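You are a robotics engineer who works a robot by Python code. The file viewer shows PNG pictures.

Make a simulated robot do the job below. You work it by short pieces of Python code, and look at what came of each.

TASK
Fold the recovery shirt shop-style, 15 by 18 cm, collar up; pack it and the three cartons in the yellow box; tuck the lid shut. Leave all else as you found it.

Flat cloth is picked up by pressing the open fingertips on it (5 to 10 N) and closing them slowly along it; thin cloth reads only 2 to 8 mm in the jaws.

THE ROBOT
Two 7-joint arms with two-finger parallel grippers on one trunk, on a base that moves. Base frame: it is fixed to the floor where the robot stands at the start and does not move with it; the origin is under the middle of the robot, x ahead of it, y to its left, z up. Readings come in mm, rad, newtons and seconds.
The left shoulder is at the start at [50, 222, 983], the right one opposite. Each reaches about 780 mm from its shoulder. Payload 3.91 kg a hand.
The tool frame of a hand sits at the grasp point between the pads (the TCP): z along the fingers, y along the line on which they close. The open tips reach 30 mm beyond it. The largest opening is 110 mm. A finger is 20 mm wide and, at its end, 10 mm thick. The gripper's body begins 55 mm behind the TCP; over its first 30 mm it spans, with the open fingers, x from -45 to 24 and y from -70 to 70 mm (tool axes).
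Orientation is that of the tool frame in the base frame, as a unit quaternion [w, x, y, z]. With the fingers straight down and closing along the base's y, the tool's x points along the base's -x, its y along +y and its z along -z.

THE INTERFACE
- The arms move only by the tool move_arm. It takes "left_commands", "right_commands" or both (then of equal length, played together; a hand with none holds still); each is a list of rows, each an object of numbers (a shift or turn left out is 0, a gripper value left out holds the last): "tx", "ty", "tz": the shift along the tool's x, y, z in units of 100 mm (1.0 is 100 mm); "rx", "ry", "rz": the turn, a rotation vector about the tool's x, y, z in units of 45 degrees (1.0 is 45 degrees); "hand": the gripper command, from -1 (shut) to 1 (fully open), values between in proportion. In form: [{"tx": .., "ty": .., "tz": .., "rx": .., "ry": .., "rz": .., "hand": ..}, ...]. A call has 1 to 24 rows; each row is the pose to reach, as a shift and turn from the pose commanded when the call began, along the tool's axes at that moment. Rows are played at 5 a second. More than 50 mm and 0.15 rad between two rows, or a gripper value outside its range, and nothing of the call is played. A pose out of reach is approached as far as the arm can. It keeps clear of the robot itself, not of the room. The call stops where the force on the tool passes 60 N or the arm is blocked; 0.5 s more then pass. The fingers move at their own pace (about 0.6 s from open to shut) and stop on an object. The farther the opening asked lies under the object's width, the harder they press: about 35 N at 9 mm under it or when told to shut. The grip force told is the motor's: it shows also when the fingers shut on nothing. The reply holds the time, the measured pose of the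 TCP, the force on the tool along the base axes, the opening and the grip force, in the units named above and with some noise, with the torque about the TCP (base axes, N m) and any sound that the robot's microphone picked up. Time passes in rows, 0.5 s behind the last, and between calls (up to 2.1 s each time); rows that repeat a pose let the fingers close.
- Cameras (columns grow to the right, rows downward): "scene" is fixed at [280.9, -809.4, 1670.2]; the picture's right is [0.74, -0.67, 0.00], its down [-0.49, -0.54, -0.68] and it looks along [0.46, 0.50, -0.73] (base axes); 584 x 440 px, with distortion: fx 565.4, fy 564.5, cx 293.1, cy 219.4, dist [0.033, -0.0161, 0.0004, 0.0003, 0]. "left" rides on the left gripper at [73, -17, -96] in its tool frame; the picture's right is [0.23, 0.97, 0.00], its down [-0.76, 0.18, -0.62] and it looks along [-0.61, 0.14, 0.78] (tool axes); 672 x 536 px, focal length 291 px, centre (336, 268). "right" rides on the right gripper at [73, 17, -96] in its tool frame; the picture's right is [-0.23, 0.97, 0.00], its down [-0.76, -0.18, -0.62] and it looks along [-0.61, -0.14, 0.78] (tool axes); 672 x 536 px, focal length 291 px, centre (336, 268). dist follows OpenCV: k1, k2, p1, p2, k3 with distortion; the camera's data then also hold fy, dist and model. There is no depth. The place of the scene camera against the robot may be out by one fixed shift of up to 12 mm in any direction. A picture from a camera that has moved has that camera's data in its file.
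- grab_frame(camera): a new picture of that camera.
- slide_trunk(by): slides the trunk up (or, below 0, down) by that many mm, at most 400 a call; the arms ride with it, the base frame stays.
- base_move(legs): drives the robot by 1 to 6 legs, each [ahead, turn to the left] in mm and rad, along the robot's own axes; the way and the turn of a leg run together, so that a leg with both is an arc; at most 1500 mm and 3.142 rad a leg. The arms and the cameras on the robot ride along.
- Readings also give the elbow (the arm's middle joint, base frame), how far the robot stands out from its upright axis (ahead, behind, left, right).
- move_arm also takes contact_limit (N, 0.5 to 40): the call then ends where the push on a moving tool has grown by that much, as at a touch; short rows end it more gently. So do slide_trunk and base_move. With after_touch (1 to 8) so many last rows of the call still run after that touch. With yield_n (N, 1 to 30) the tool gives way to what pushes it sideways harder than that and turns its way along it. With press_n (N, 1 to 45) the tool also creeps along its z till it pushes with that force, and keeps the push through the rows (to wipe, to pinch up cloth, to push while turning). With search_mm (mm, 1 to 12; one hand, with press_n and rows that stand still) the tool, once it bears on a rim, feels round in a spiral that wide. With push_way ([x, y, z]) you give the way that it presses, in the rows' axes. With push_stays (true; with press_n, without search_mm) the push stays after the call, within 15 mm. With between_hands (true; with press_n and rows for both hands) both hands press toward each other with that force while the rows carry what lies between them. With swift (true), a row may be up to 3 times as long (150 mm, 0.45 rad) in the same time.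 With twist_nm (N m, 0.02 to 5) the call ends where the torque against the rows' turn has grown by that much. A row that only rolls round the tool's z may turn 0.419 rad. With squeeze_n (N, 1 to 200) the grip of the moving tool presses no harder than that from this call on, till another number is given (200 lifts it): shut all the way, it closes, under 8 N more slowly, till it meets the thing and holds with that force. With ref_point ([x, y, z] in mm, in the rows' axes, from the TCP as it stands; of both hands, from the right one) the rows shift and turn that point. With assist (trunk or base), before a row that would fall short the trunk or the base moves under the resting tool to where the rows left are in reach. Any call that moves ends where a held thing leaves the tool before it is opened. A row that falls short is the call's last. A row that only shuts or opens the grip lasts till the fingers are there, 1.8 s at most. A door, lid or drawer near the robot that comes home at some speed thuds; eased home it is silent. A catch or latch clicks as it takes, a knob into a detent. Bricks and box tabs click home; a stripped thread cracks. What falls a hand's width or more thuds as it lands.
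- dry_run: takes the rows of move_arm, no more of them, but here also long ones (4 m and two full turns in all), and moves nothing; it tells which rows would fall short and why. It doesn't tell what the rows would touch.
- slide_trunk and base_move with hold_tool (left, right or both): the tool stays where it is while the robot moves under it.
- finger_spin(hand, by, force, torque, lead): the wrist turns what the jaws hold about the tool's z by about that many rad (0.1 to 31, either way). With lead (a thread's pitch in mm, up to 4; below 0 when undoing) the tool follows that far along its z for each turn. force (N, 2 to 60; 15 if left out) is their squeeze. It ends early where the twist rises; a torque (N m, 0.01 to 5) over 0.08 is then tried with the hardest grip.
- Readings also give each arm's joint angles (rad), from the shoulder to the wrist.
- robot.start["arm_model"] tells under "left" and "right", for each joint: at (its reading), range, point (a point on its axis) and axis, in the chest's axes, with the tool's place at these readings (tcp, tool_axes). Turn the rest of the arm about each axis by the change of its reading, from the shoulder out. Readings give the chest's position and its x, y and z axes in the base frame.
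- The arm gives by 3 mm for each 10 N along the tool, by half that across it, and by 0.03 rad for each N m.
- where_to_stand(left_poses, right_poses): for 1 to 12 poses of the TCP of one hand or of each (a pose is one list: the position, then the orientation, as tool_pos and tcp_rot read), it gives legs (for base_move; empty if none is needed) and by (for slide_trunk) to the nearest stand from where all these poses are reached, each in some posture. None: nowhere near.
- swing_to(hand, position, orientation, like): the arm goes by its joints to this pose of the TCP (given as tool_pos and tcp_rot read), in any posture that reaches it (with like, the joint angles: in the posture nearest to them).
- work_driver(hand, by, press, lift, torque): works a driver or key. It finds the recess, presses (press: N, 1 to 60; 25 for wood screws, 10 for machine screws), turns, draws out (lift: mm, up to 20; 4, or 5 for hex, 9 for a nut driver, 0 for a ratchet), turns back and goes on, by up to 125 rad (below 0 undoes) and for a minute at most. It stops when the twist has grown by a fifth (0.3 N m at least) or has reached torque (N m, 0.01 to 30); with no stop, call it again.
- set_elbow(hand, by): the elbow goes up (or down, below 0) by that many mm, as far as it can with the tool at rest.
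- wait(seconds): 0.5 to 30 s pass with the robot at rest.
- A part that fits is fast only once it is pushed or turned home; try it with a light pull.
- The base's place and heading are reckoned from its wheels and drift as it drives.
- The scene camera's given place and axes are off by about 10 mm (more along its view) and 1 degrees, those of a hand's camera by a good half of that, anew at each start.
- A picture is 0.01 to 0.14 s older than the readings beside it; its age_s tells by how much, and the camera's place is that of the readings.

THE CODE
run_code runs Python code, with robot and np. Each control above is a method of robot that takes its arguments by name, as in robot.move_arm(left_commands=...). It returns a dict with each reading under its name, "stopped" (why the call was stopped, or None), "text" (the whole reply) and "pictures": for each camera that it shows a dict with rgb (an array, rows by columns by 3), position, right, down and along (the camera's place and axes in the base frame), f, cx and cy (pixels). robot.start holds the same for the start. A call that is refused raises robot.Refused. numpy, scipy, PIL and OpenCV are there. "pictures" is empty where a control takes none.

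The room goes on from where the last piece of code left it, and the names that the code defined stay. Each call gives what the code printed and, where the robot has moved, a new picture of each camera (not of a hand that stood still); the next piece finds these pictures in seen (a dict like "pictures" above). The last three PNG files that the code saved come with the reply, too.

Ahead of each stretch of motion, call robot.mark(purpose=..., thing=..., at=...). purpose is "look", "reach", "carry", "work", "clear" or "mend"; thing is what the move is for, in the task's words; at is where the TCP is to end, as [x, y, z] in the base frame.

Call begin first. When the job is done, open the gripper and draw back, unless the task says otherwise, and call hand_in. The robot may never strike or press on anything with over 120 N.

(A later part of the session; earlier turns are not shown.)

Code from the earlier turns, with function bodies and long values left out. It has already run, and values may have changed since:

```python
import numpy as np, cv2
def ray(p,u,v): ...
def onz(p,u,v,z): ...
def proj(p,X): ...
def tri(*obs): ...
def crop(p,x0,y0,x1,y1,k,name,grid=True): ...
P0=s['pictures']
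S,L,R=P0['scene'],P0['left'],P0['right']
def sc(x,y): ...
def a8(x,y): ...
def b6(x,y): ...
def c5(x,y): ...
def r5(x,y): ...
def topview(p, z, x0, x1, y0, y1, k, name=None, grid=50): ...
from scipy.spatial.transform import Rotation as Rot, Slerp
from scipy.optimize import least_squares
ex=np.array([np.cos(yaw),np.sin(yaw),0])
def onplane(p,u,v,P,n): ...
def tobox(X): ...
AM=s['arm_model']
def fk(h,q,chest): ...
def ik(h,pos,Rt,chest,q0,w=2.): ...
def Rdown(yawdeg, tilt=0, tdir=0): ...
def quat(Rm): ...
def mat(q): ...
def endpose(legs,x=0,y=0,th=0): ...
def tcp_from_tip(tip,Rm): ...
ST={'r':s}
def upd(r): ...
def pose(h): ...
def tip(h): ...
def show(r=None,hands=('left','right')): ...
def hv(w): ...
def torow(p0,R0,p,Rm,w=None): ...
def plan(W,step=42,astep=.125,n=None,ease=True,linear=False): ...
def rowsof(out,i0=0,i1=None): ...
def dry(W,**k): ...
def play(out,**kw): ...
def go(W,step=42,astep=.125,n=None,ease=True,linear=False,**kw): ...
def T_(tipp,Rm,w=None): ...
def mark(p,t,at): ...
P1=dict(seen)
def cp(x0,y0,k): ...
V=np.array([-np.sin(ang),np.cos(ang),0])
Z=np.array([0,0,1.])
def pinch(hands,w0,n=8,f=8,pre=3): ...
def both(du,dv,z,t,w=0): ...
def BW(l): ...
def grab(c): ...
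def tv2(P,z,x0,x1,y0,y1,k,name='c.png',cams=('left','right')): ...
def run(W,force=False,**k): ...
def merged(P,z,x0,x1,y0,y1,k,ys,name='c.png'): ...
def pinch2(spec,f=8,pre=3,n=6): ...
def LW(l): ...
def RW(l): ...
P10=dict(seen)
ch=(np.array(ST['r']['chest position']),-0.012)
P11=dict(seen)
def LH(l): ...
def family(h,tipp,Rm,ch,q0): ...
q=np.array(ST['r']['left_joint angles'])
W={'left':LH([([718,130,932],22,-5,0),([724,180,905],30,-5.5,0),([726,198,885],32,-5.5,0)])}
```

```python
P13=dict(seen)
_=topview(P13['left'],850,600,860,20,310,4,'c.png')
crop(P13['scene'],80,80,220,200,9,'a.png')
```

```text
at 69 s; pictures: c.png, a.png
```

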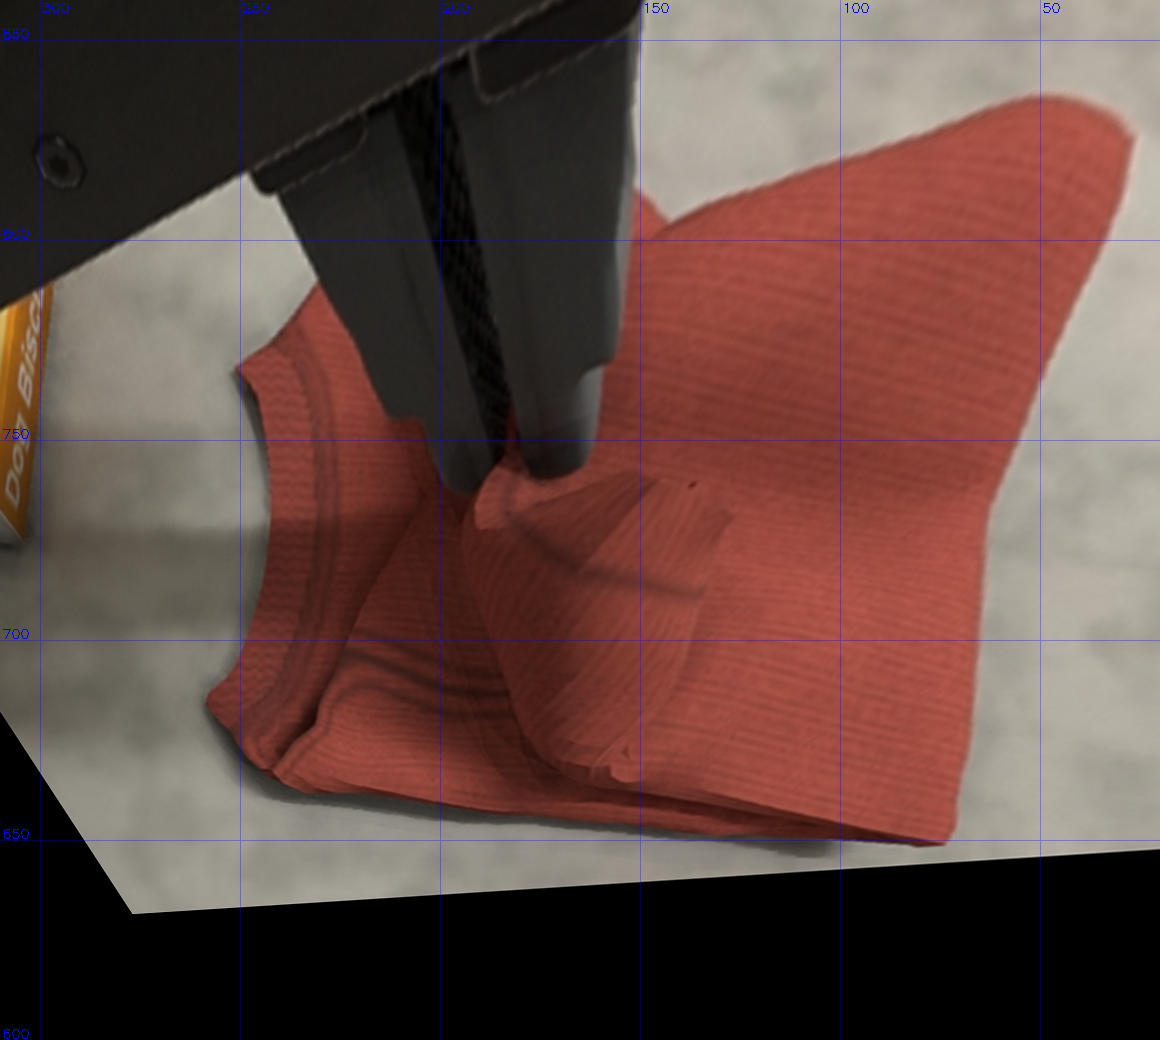

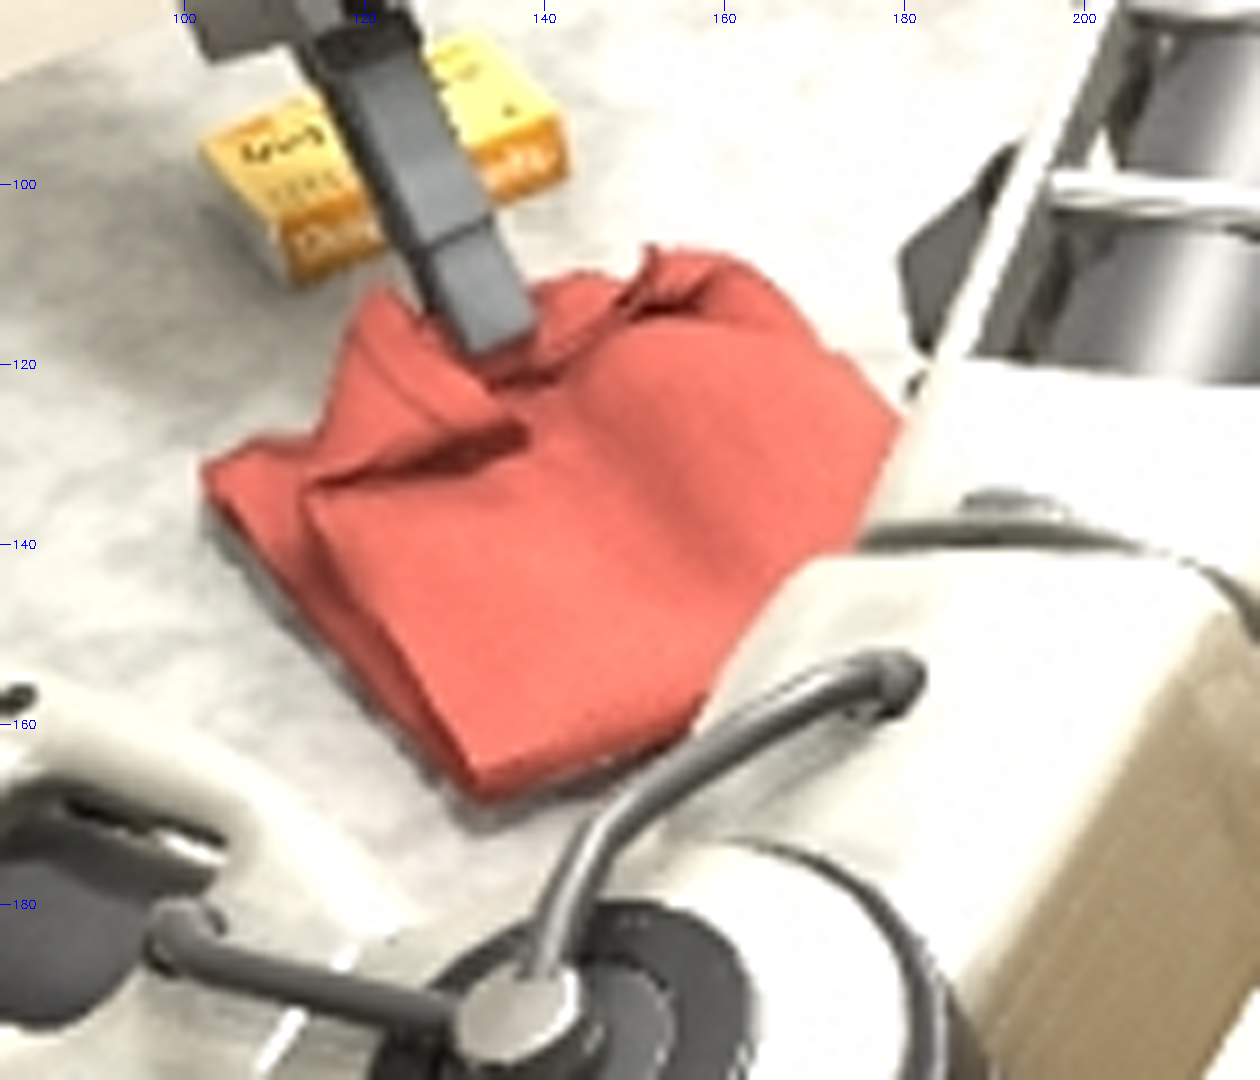

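```python
gr=grab('right');gl=grab('left');crop(gr,450,0,672,220,4,'c.png');crop(gl,160,0,540,330,4,'b.png')
for z in (855,865,875,885,895): print(z,onz(gl,194,240,z).round(0),onz(gl,215,262,z).round(0),onz(gl,208,155,z).round(0),onz(gl,205,12,z).round(0))
```

```text
855 [817.  37. 855.] [829.  64. 855.] [730.  70. 855.] [650.  80. 855.]
865 [806.  52. 865.] [817.  77. 865.] [725.  83. 865.] [651.  92. 865.]
875 [795.  67. 875.] [805.  90. 875.] [720.  96. 875.] [652. 104. 875.]
885 [784.  83. 885.] [794. 104. 885.] [716. 109. 885.] [652. 117. 885.]
895 [773.  98. 895.] [782. 117. 895.] [711. 122. 895.] [653. 129. 895.]
at 69 s; pictures: c.png, b.png
```

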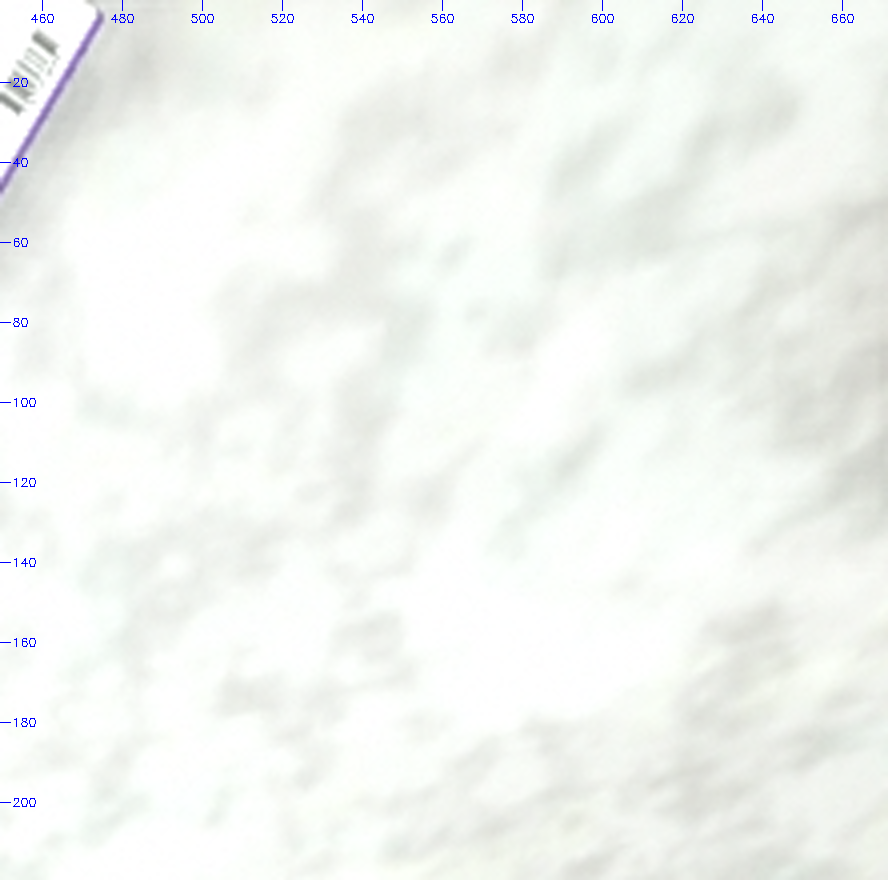

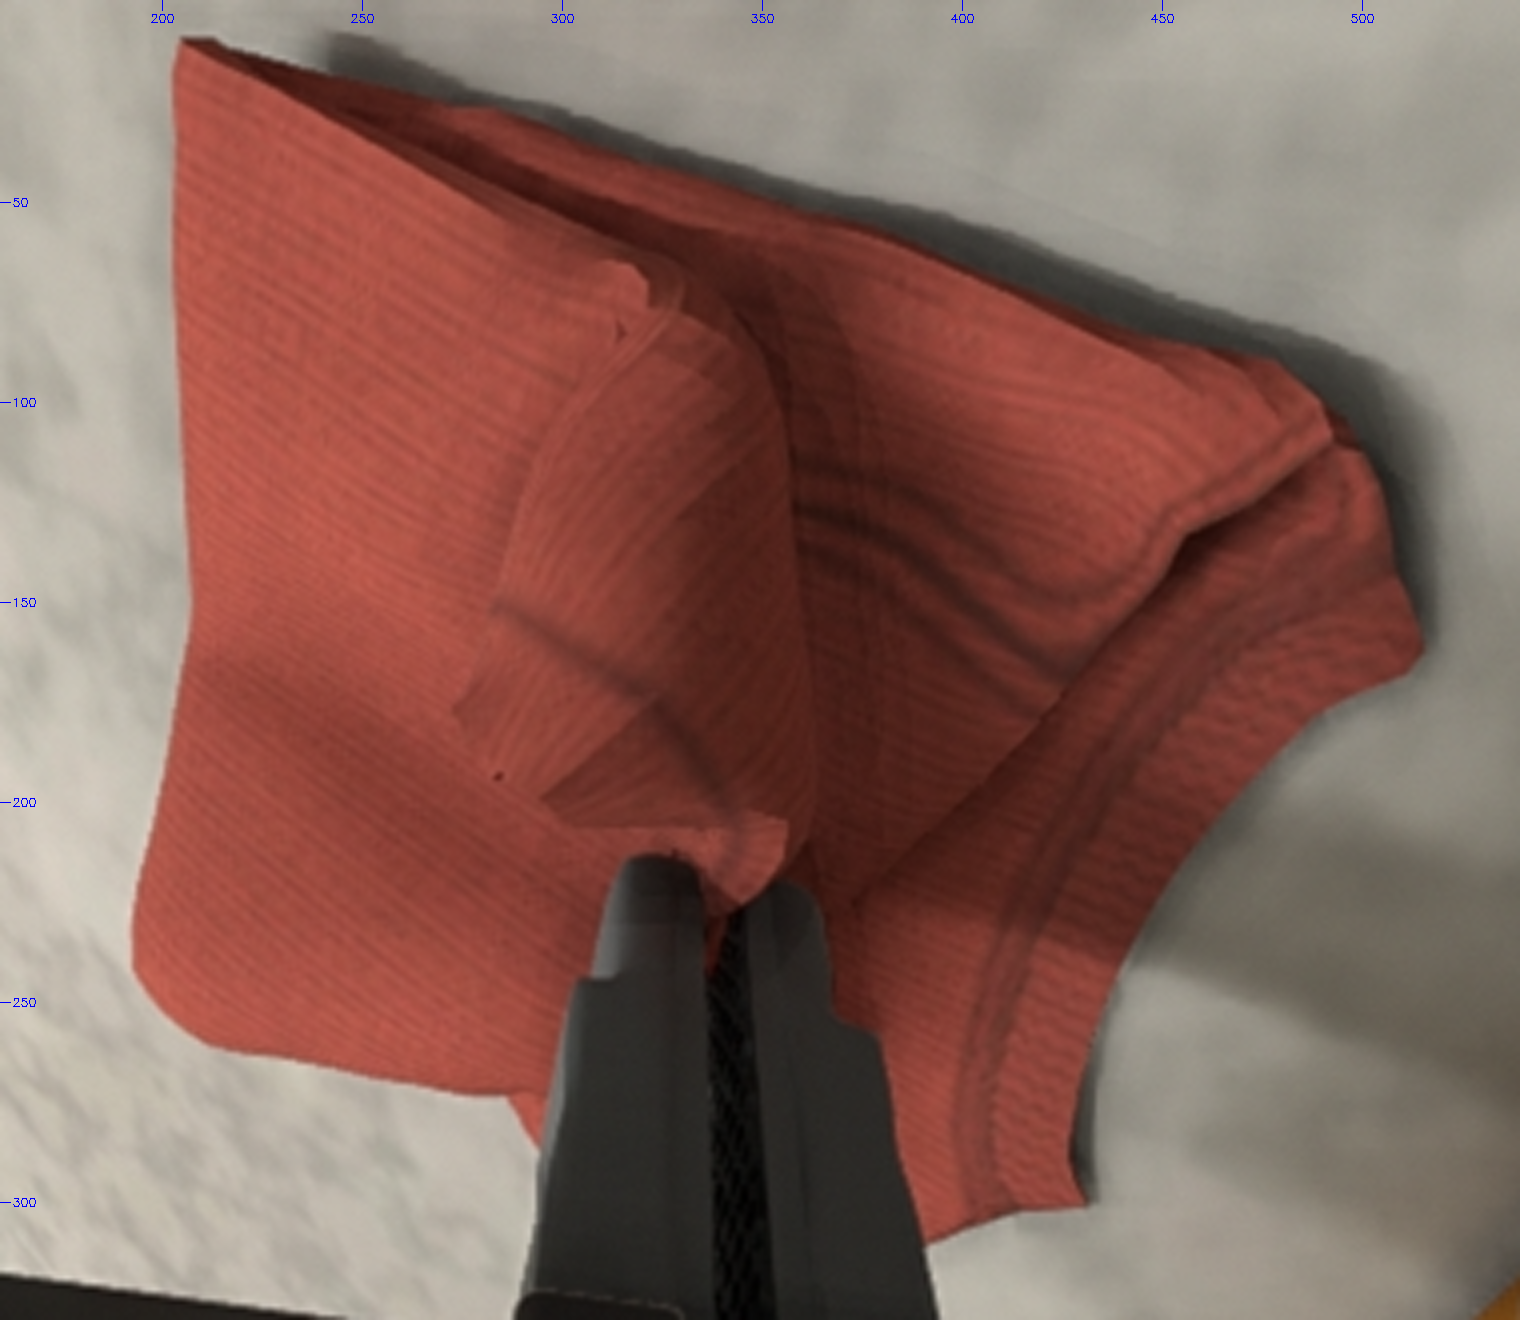

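```python
W={'left':LH([([727,200,872],32,-5.5,0)])}
go(W,n=2,ease=False)
mark('clear','recovery shirt',[760,215,1090])
go({'left':LH([([727,202,875],32,-5.5,20)])},n=1,ease=False)
W={'left':LH([([728,216,903],28,-5.5,30)])+[T_([745,215,990],Rdown(-5,12,-20),50),T_([800,190,1080],Rdown(-5,48,-10),70)]}
run(W)
```

```text
rows 11 every row is in reach
t 73.3 stopped None base [340.6, 101.0, -0.012] chest z 1177.1
left tcp [779.0, 194.3, 1101.1] tip [ 800.9  190.3 1081. ] z [ 0.73 -0.13 -0.67] F [-0.4, -0.4, -0.2] open 70.6 grip 0.0 elbow [614.3, 505.8, 1269.9] q [1.993, 0.721, -1.791, 2.32, -2.143, 1.314, -1.491]
right tcp [700.0, -259.0, 1070.5] tip [ 700.  -259.1 1040.5] z [-0. -0. -1.] F [0.4, -0.2, -0.2] open 44.2 grip 0.0 elbow [460.1, -406.3, 1210.9] q [2.107, 1.367, -1.88, 1.998, -1.384, 1.728, -2.454]
>> left joints allow a turn about the tool's z of: [1.92, -5.061]
at 73 s; pictures: scene, left
```

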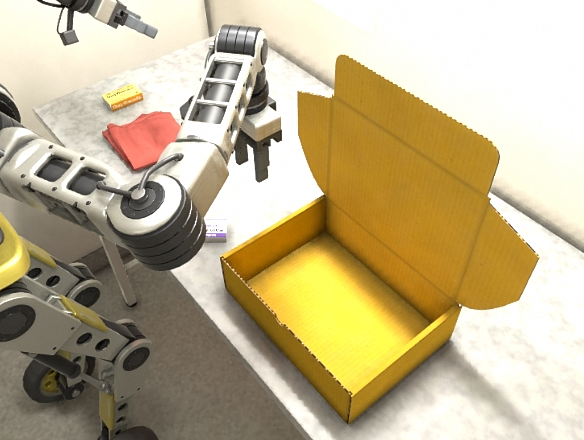

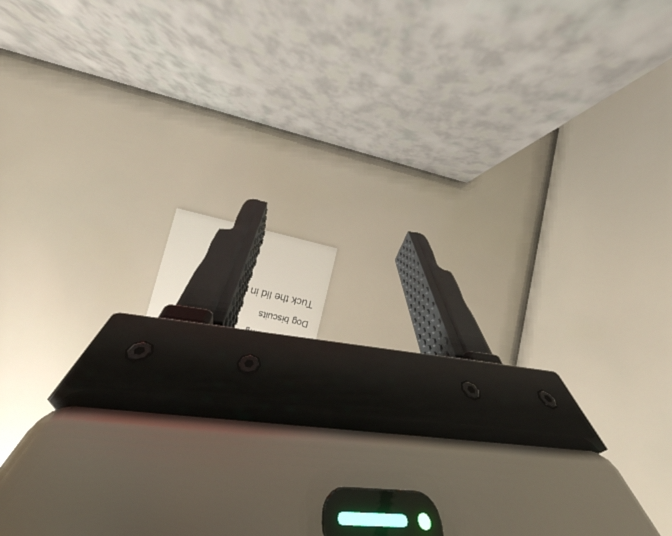

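```python
def RHs(l): return [T_(p,Rdown(y,t,y+90),w) for p,t,y,w in l]
W={'left':[T_([830,185,1130],Rdown(-5,65,-12),90),T_([850,180,1165],Rdown(-5,80,-14),110)],
   'right':RHs([([705,-60,1030],8,-4.5,48),([715,70,975],14,-5,50)])}
mark('reach','folded recovery shirt',[715,80,880])
run(W)
```

```text
rows 10 every row is in reach
t 75.8 stopped None base [340.6, 100.9, -0.012] chest z 1177.8
left tcp [820.7, 187.7, 1169.3] tip [ 849.4  180.6 1164. ] z [ 0.96 -0.24 -0.18] F [0.2, -0.2, -0.1] open 107.5 grip 0.1 elbow [614.1, 516.7, 1247.2] q [1.902, 0.773, -1.812, 2.356, -2.84, 1.288, -1.288]
right tcp [714.0, 63.1, 1001.0] tip [714.6  70.3 971.9] z [ 0.02  0.24 -0.97] F [0.1, -0.1, -0.1] open 49.5 grip 0.1 elbow [646.6, -259.0, 1247.0] q [1.847, 0.534, -1.845, 2.014, -1.391, 1.112, -1.642]
>> left joints allow a turn about the tool's z of: [2.443, -4.538]
>> right joints allow a turn about the tool's z of: [5.236, -1.396]
at 76 s; pictures: scene, right, left
```

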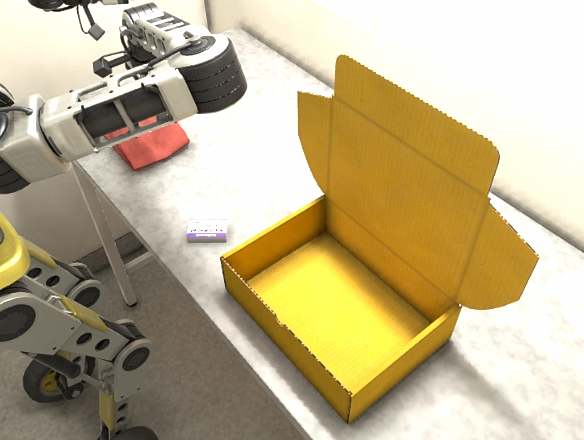

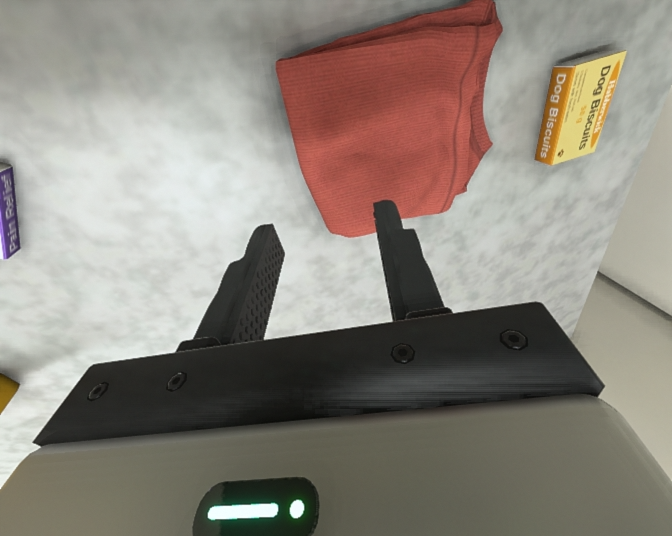

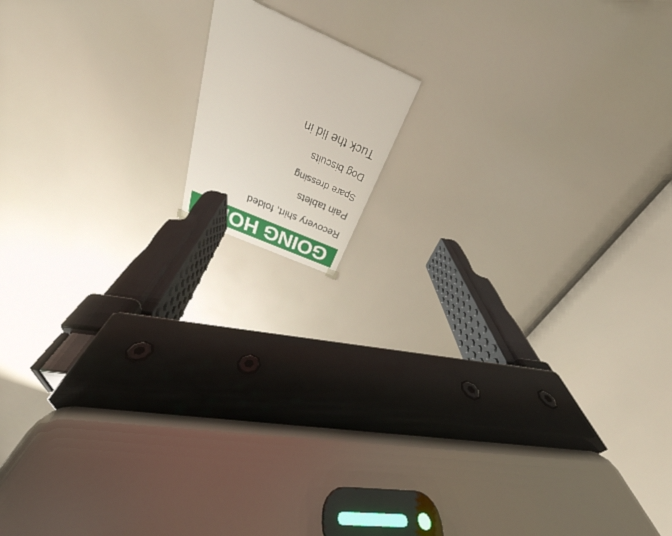

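```python
P14=dict(seen)
_=topview(P14['right'],855,600,860,20,310,4,'c.png')
crop(P14['scene'],90,100,220,190,9,'a.png')
crop(P14['right'],250,0,530,260,4,'b.png')
print('near corner',tri((P14['right'],277,63),(gl,205,10)),'far',tri((P14['right'],331,232),(gl,194,240)))
print('collar far',tri((P14['right'],493,144),(gl,432,301)),'near',tri((P14['right'],503,27),(gl,515,162)))
```

```text
near corner (array([647.5,  78.7, 853.7]), [1.8, 1.8]) far (array([782.2,  72.2, 875.2]), [9.1, 9.1])
collar far (array([773.6, 250.9, 840.2]), [1.2, 1.2]) near (array([683.9, 258.5, 838.4]), [2.0, 2.0])
at 76 s; pictures: c.png, a.png, b.png
```

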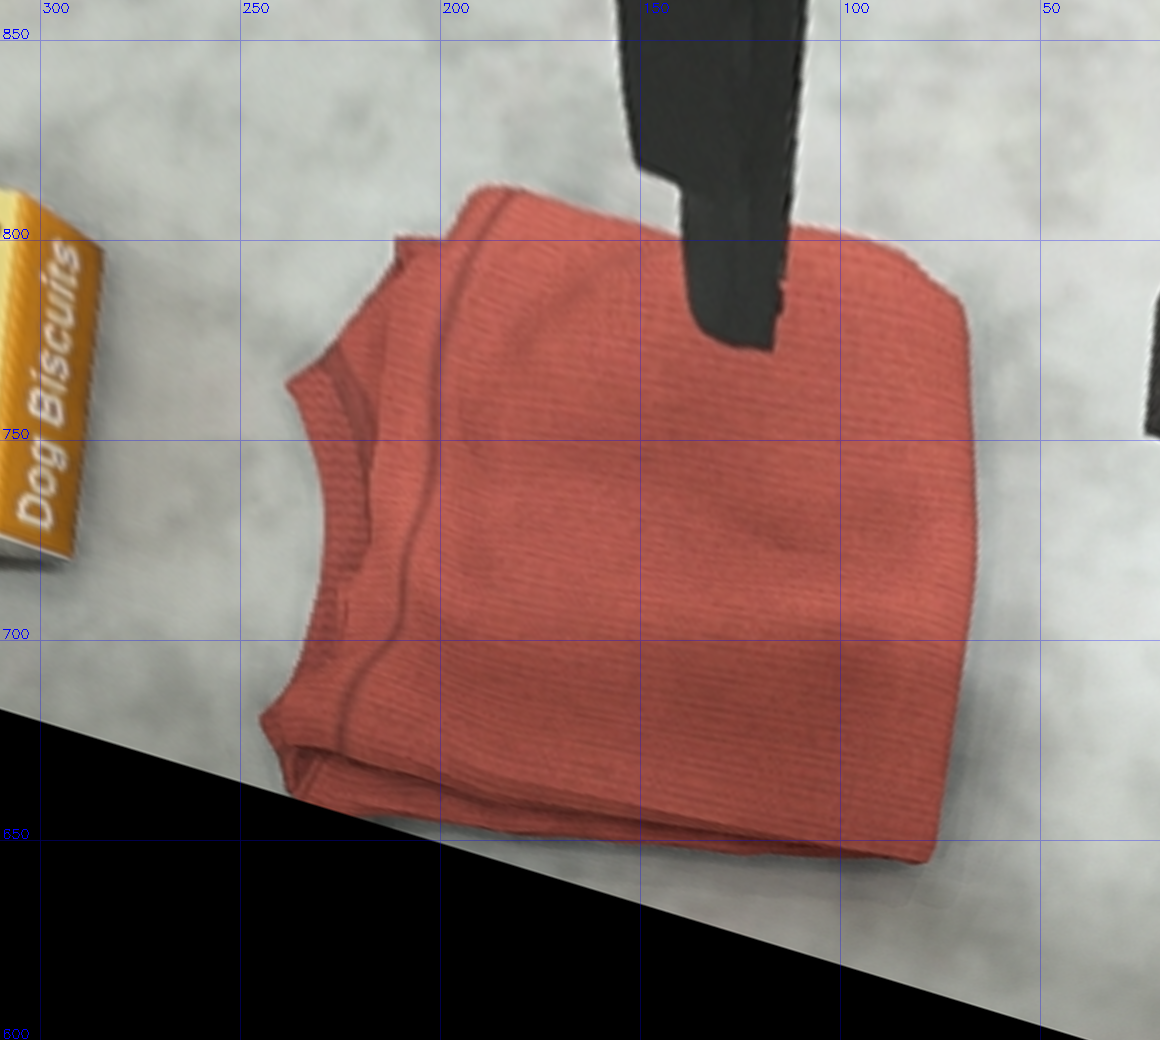

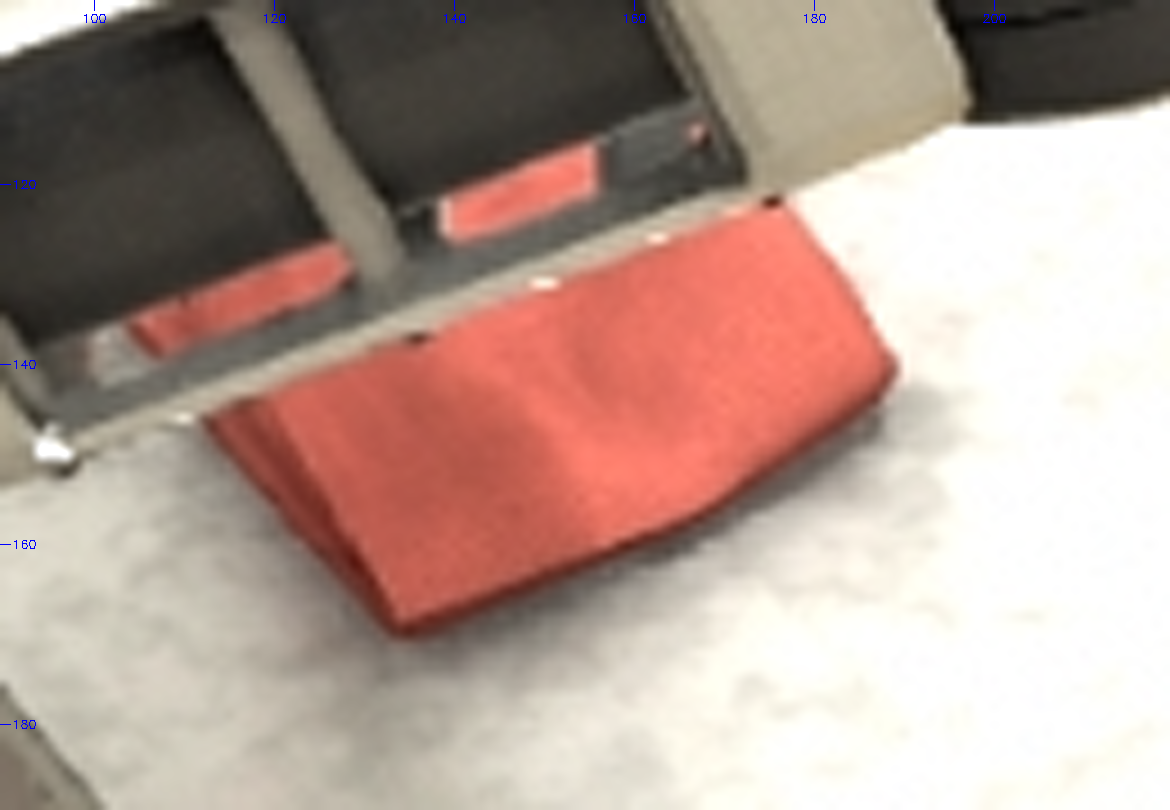

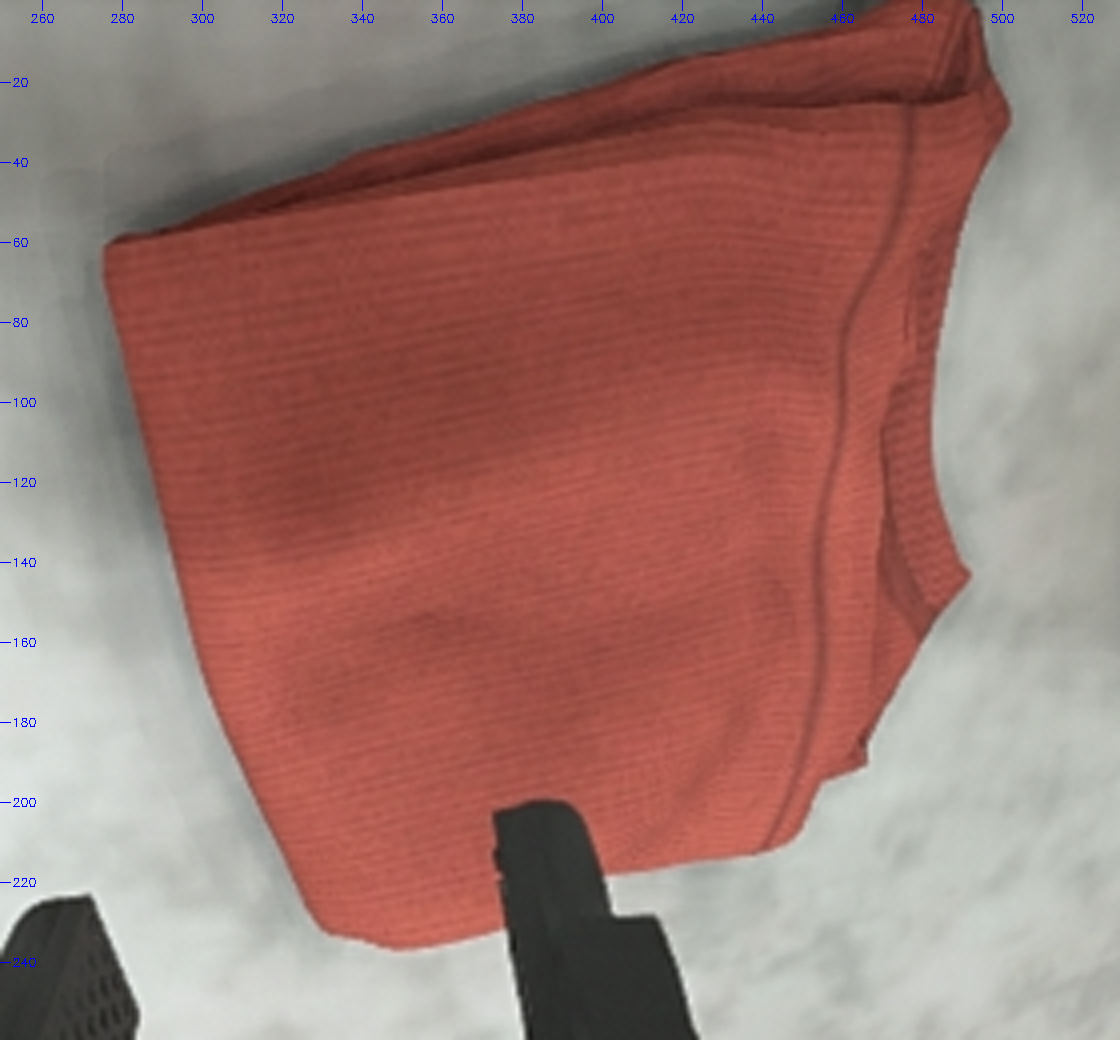

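```python
Rb=P11['right'];crop(Rb,0,0,400,360,4,'a.png');crop(P1['right'],0,40,280,330,5,'b.png')
```

```text
at 76 s; pictures: a.png, b.png
```

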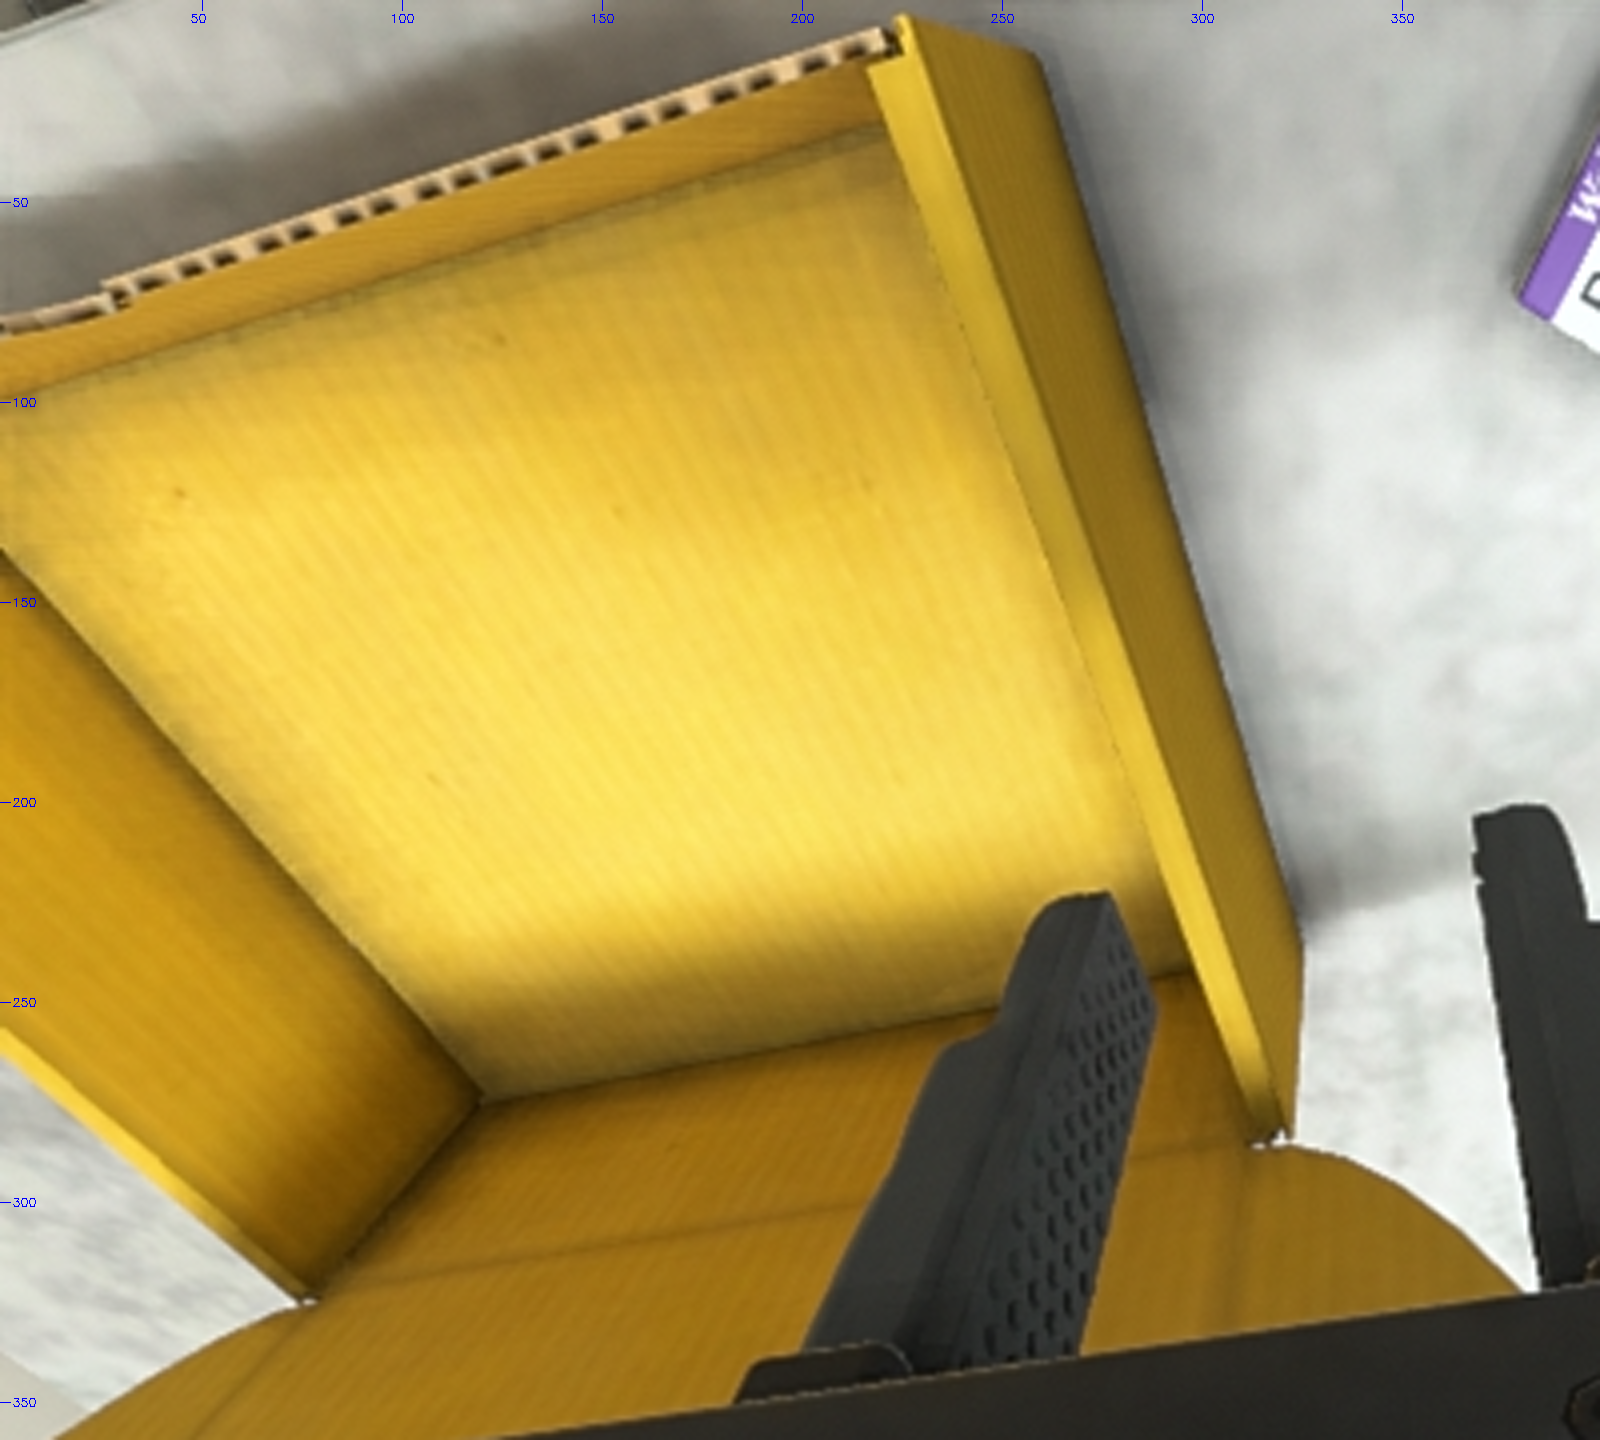

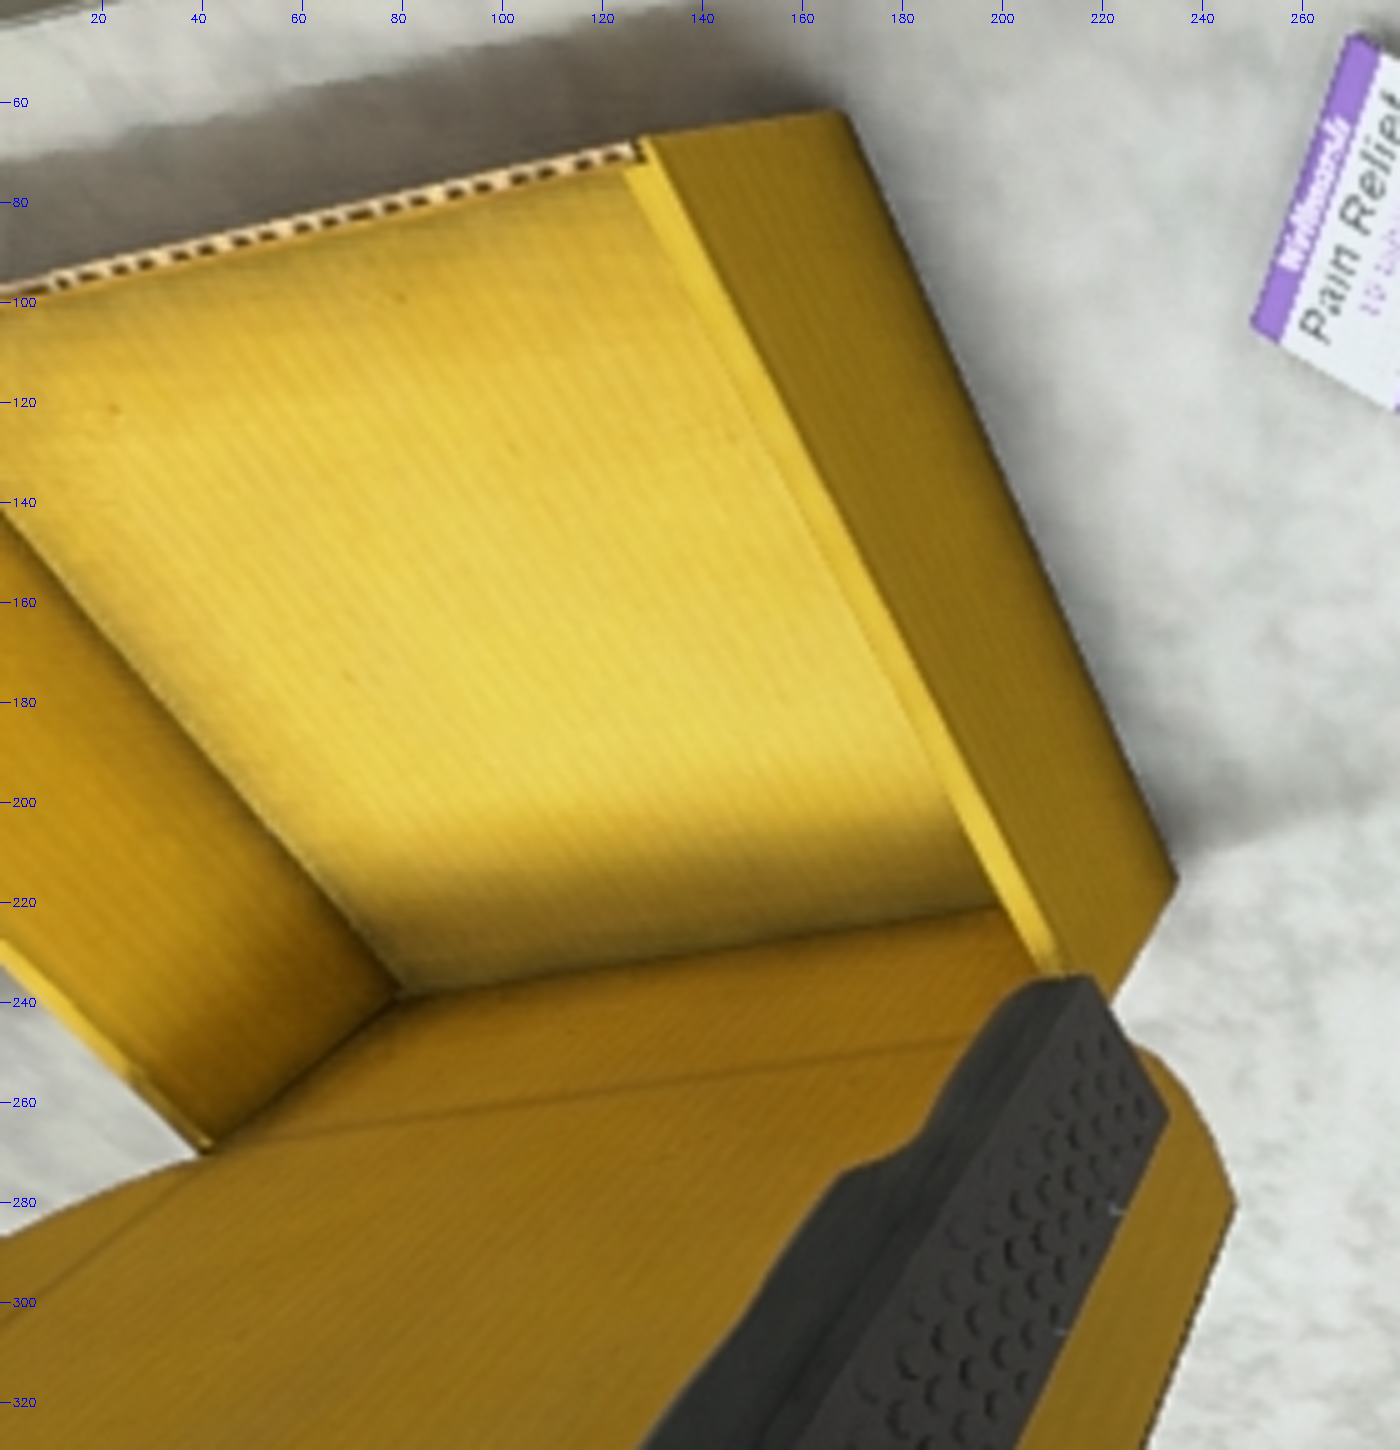

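```python
a=cp(0,0,4);b=cp(0,40,5);R1=P1['right']
for k,(u,v) in {'FL top outer':((908,14),(648,135)),'FL top inner':((868,66),(622,170)),'FL bottom':((1038,55),(843,113)),'BL bottom':((1304,940),(1180,878)),'BR floor':((482,1102),(398,995)),'BR top':((312,1298),(212,1150)),'notch':((103,282),(52,272)),'speck':((180,493),(113,409)),'speck2':((501,341),(401,297))}.items():
    print(k,tri((Rb,*a(*u)),(R1,*b(*v))))
for z in (840,843): print(z,[onz(Rb,*a(*v),z).round(0) for v in [(1038,55),(1304,940),(482,1102),(0,548),(885,122),(0,400),(1190,972)]])
for z in (918,922,926): print(z,[onz(Rb,*a(*v),z).round(0) for v in [(908,14),(868,66),(1290,1130),(1255,1135),(312,1298),(0,1025),(103,282)]])
```

```text
FL top outer (array([ 594. , -298.7,  922.8]), [0.3, 0.3])
FL top inner (array([ 598. , -307.3,  924.8]), [0.6, 0.6])
FL bottom (array([ 595.2, -297.5,  834.1]), [0.6, 0.6])
BL bottom (array([ 826.6, -314.8,  827.8]), [0.7, 0.7])
BR floor (array([ 798.4, -623.7,  836.1]), [0.9, 0.9])
BR top (array([ 798.4, -618.7,  931.2]), [0.9, 0.9])
notch (array([ 582.7, -454.5,  916.3]), [1.1, 1.1])
speck (array([ 606.3, -566.8,  816.2]), [0.7, 0.7])
speck2 (array([ 602.8, -454.8,  819.8]), [0.2, 0.2])
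840 [array([ 595., -297.,  840.]), array([ 819., -312.,  840.]), array([ 797., -620.,  840.]), array([ 604., -602.,  840.]), array([ 595., -333.,  840.]), array([ 578., -569.,  840.]), array([ 820., -352.,  840.])]
843 [array([ 596., -296.,  843.]), array([ 817., -311.,  843.]), array([ 795., -617.,  843.]), array([ 604., -599.,  843.]), array([ 596., -332.,  843.]), array([ 579., -566.,  843.]), array([ 818., -351.,  843.])]
918 [array([ 593., -300.,  918.]), array([ 597., -309.,  918.]), array([ 832., -318.,  918.]), array([ 831., -328.,  918.]), array([ 808., -642.,  918.]), array([ 698., -631.,  918.]), array([ 582., -454.,  918.])]
922 [array([ 594., -299.,  922.]), array([ 597., -308.,  922.]), array([ 829., -316.,  922.]), array([ 827., -326.,  922.]), array([ 805., -635.,  922.]), array([ 697., -625.,  922.]), array([ 583., -451.,  922.])]
926 [array([ 594., -298.,  926.]), array([ 598., -307.,  926.]), array([ 825., -315.,  926.]), array([ 824., -325.,  926.]), array([ 802., -629.,  926.]), array([ 696., -619.,  926.]), array([ 584., -447.,  926.])]
at 76 s; pictures: none, as the robot has not moved
```

```python
Bc=np.array([699,-465,0.]);byaw=-4.2
BU=np.array([np.cos(np.radians(byaw)),np.sin(np.radians(byaw)),0]);BV=np.cross(Z,BU)
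family('left',[765,328,900],Rdown(-4),ch,np.array([1.7,.7,-1.9,1.9,-1.3,1.2,-2.2]))
pg=np.array([717,80,0.])
W={'left':[T_([810,250,1080],Rdown(-5,40,-10),90),T_([775,300,1000],Rdown(-4),75),T_([770,305,990],Rdown(-4),75)],
   'right':RHs([([716,76,925],9,-4.5,46),([717,79,890],6,-4.5,46),([717,80,880],5,-4.5,46)])}
mark('reach','folded recovery shirt',pg+Z*875)
run(W)
```

```text
[ 1.36  0.95 -1.5   1.9  -1.72  1.52 -2.24] 0.0 [ 585.  553. 1139.]
    [ 1.6   0.94 -1.8   1.9  -1.62  1.37 -2.23] 0.0 [ 592.  551. 1178.]
    [ 1.83  0.88 -2.1   1.9  -1.51  1.21 -2.23] 0.0 [ 598.  541. 1220.]
    [ 1.98  0.81 -2.3   1.9  -1.42  1.09 -2.24] 0.0 [ 603.  528. 1251.]
    [ 2.11  0.7  -2.5   1.9  -1.3   0.94 -2.28] 0.0 [ 608.  506. 1285.]
rows 13 every row is in reach
t 78.9 stopped None base [340.6, 100.9, -0.012] chest z 1177.8
left tcp [770.5, 306.3, 1019.2] tip [770.6 306.3 989.2] z [ 0. -0. -1.] F [0.1, 0.1, 0.3] open 75.5 grip 0.0 elbow [600.7, 533.4, 1244.2] q [1.93, 0.853, -1.916, 1.888, -1.372, 1.433, -2.218]
right tcp [717.4, 76.1, 910.6] tip [717.6  78.9 880.7] z [ 0.01  0.09 -1.  ] F [-0.4, -0.3, 0.3] open 46.0 grip 0.1 elbow [674.6, -204.4, 1209.5] q [1.714, 0.34, -1.993, 1.874, -1.55, 1.082, -1.573]
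>> left joints allow a turn about the tool's z of: [0.698, -5.411]
>> right joints allow a turn about the tool's z of: [4.538, -1.396]
at 79 s; pictures: scene, right, left
```

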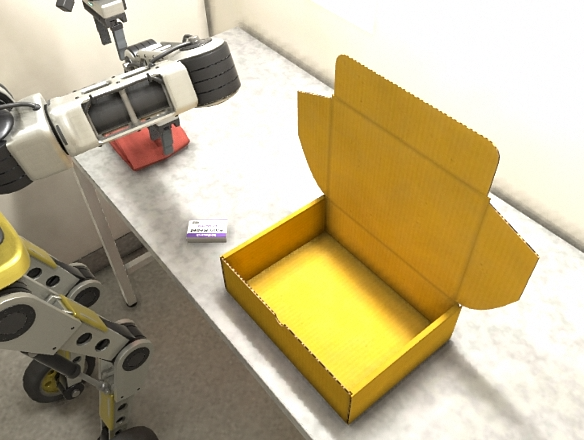

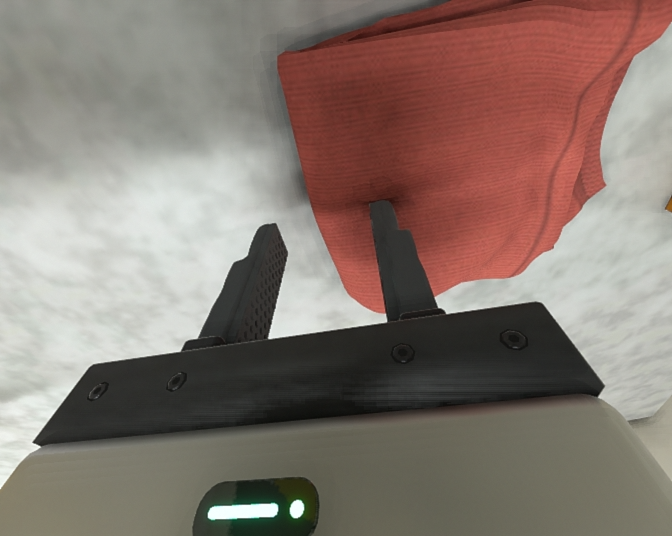

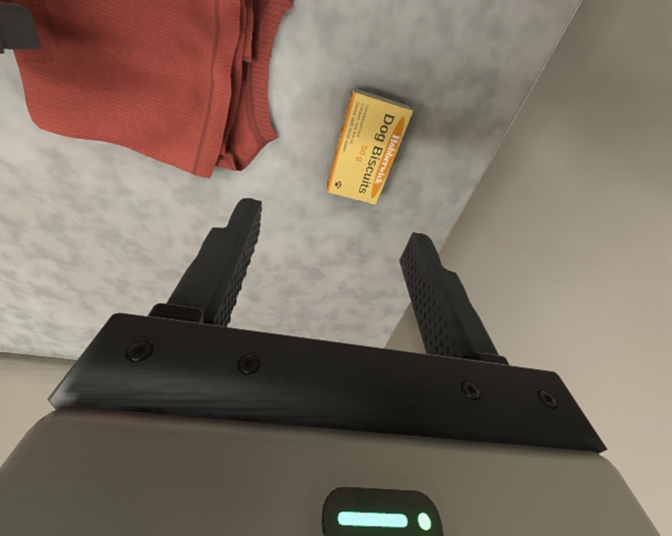

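```python
P15=dict(seen)
print([onz(P15['right'],309,200,z).round(0) for z in (850,860,870)])
W={'right':RHs([([717,80,841],5,-4.5,46)])}
go(W,n=8,ease=False,contact_limit=5);show(hands=('right',))
```

```text
[array([712.,  68., 850.]), array([708.,  69., 860.]), array([703.,  70., 870.])]
t 81.3 stopped stopped in row 8 (right hand): the force on the tool changed by as much as was asked; the commanded pose now lies on the row's line, as far along as the tool got base [340.6, 101.0, -0.012] chest z 1177.8
right tcp [717.3, 78.5, 875.4] tip [717.5  81.3 845.5] z [ 0.01  0.09 -1.  ] F [0.4, -0.6, 2.4] open 46.0 grip 0.1 elbow [678.9, -197.9, 1190.2] q [1.642, 0.312, -2.035, 1.831, -1.621, 1.035, -1.564]
>> right joints allow a turn about the tool's z of: [4.538, -1.396]
>> stopped in row 8 (right hand): the force on the tool changed by as much as was asked; the commanded pose now lies on the row's line, as far along as the tool got
at 81 s; pictures: scene, right
```

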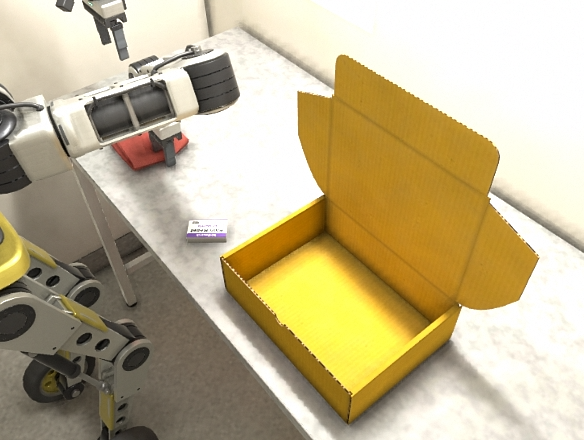

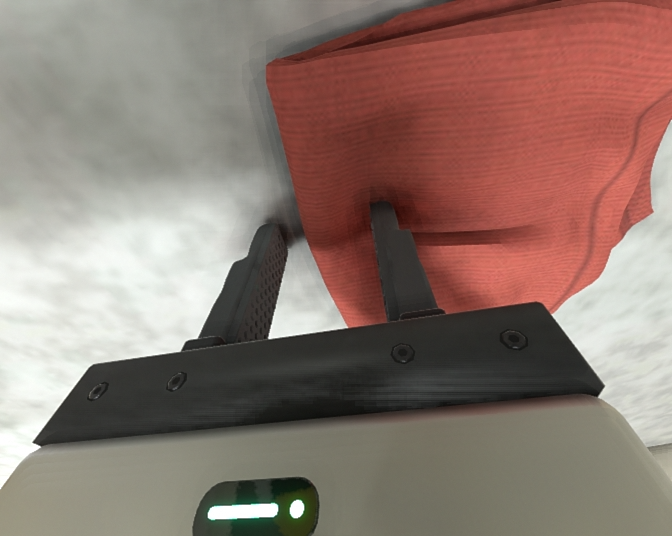

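```python
mark('work','folded recovery shirt',pg+Z*875+V*20)
pinch2({'right':(46,Z*0,V*20)},pre=2,n=9);show(hands=('right',))
```

```text
t 84.2 stopped None base [340.7, 100.9, -0.012] chest z 1177.9
right tcp [718.2, 95.9, 873.7] tip [718.5  98.6 843.8] z [ 0.01  0.09 -1.  ] F [0.1, -2.3, 9.9] open 6.3 grip 6.4 elbow [684.4, -178.0, 1184.0] q [1.627, 0.253, -2.019, 1.784, -1.614, 1.045, -1.55]
>> right joints allow a turn about the tool's z of: [4.538, -1.396]
at 84 s; pictures: scene, right
```

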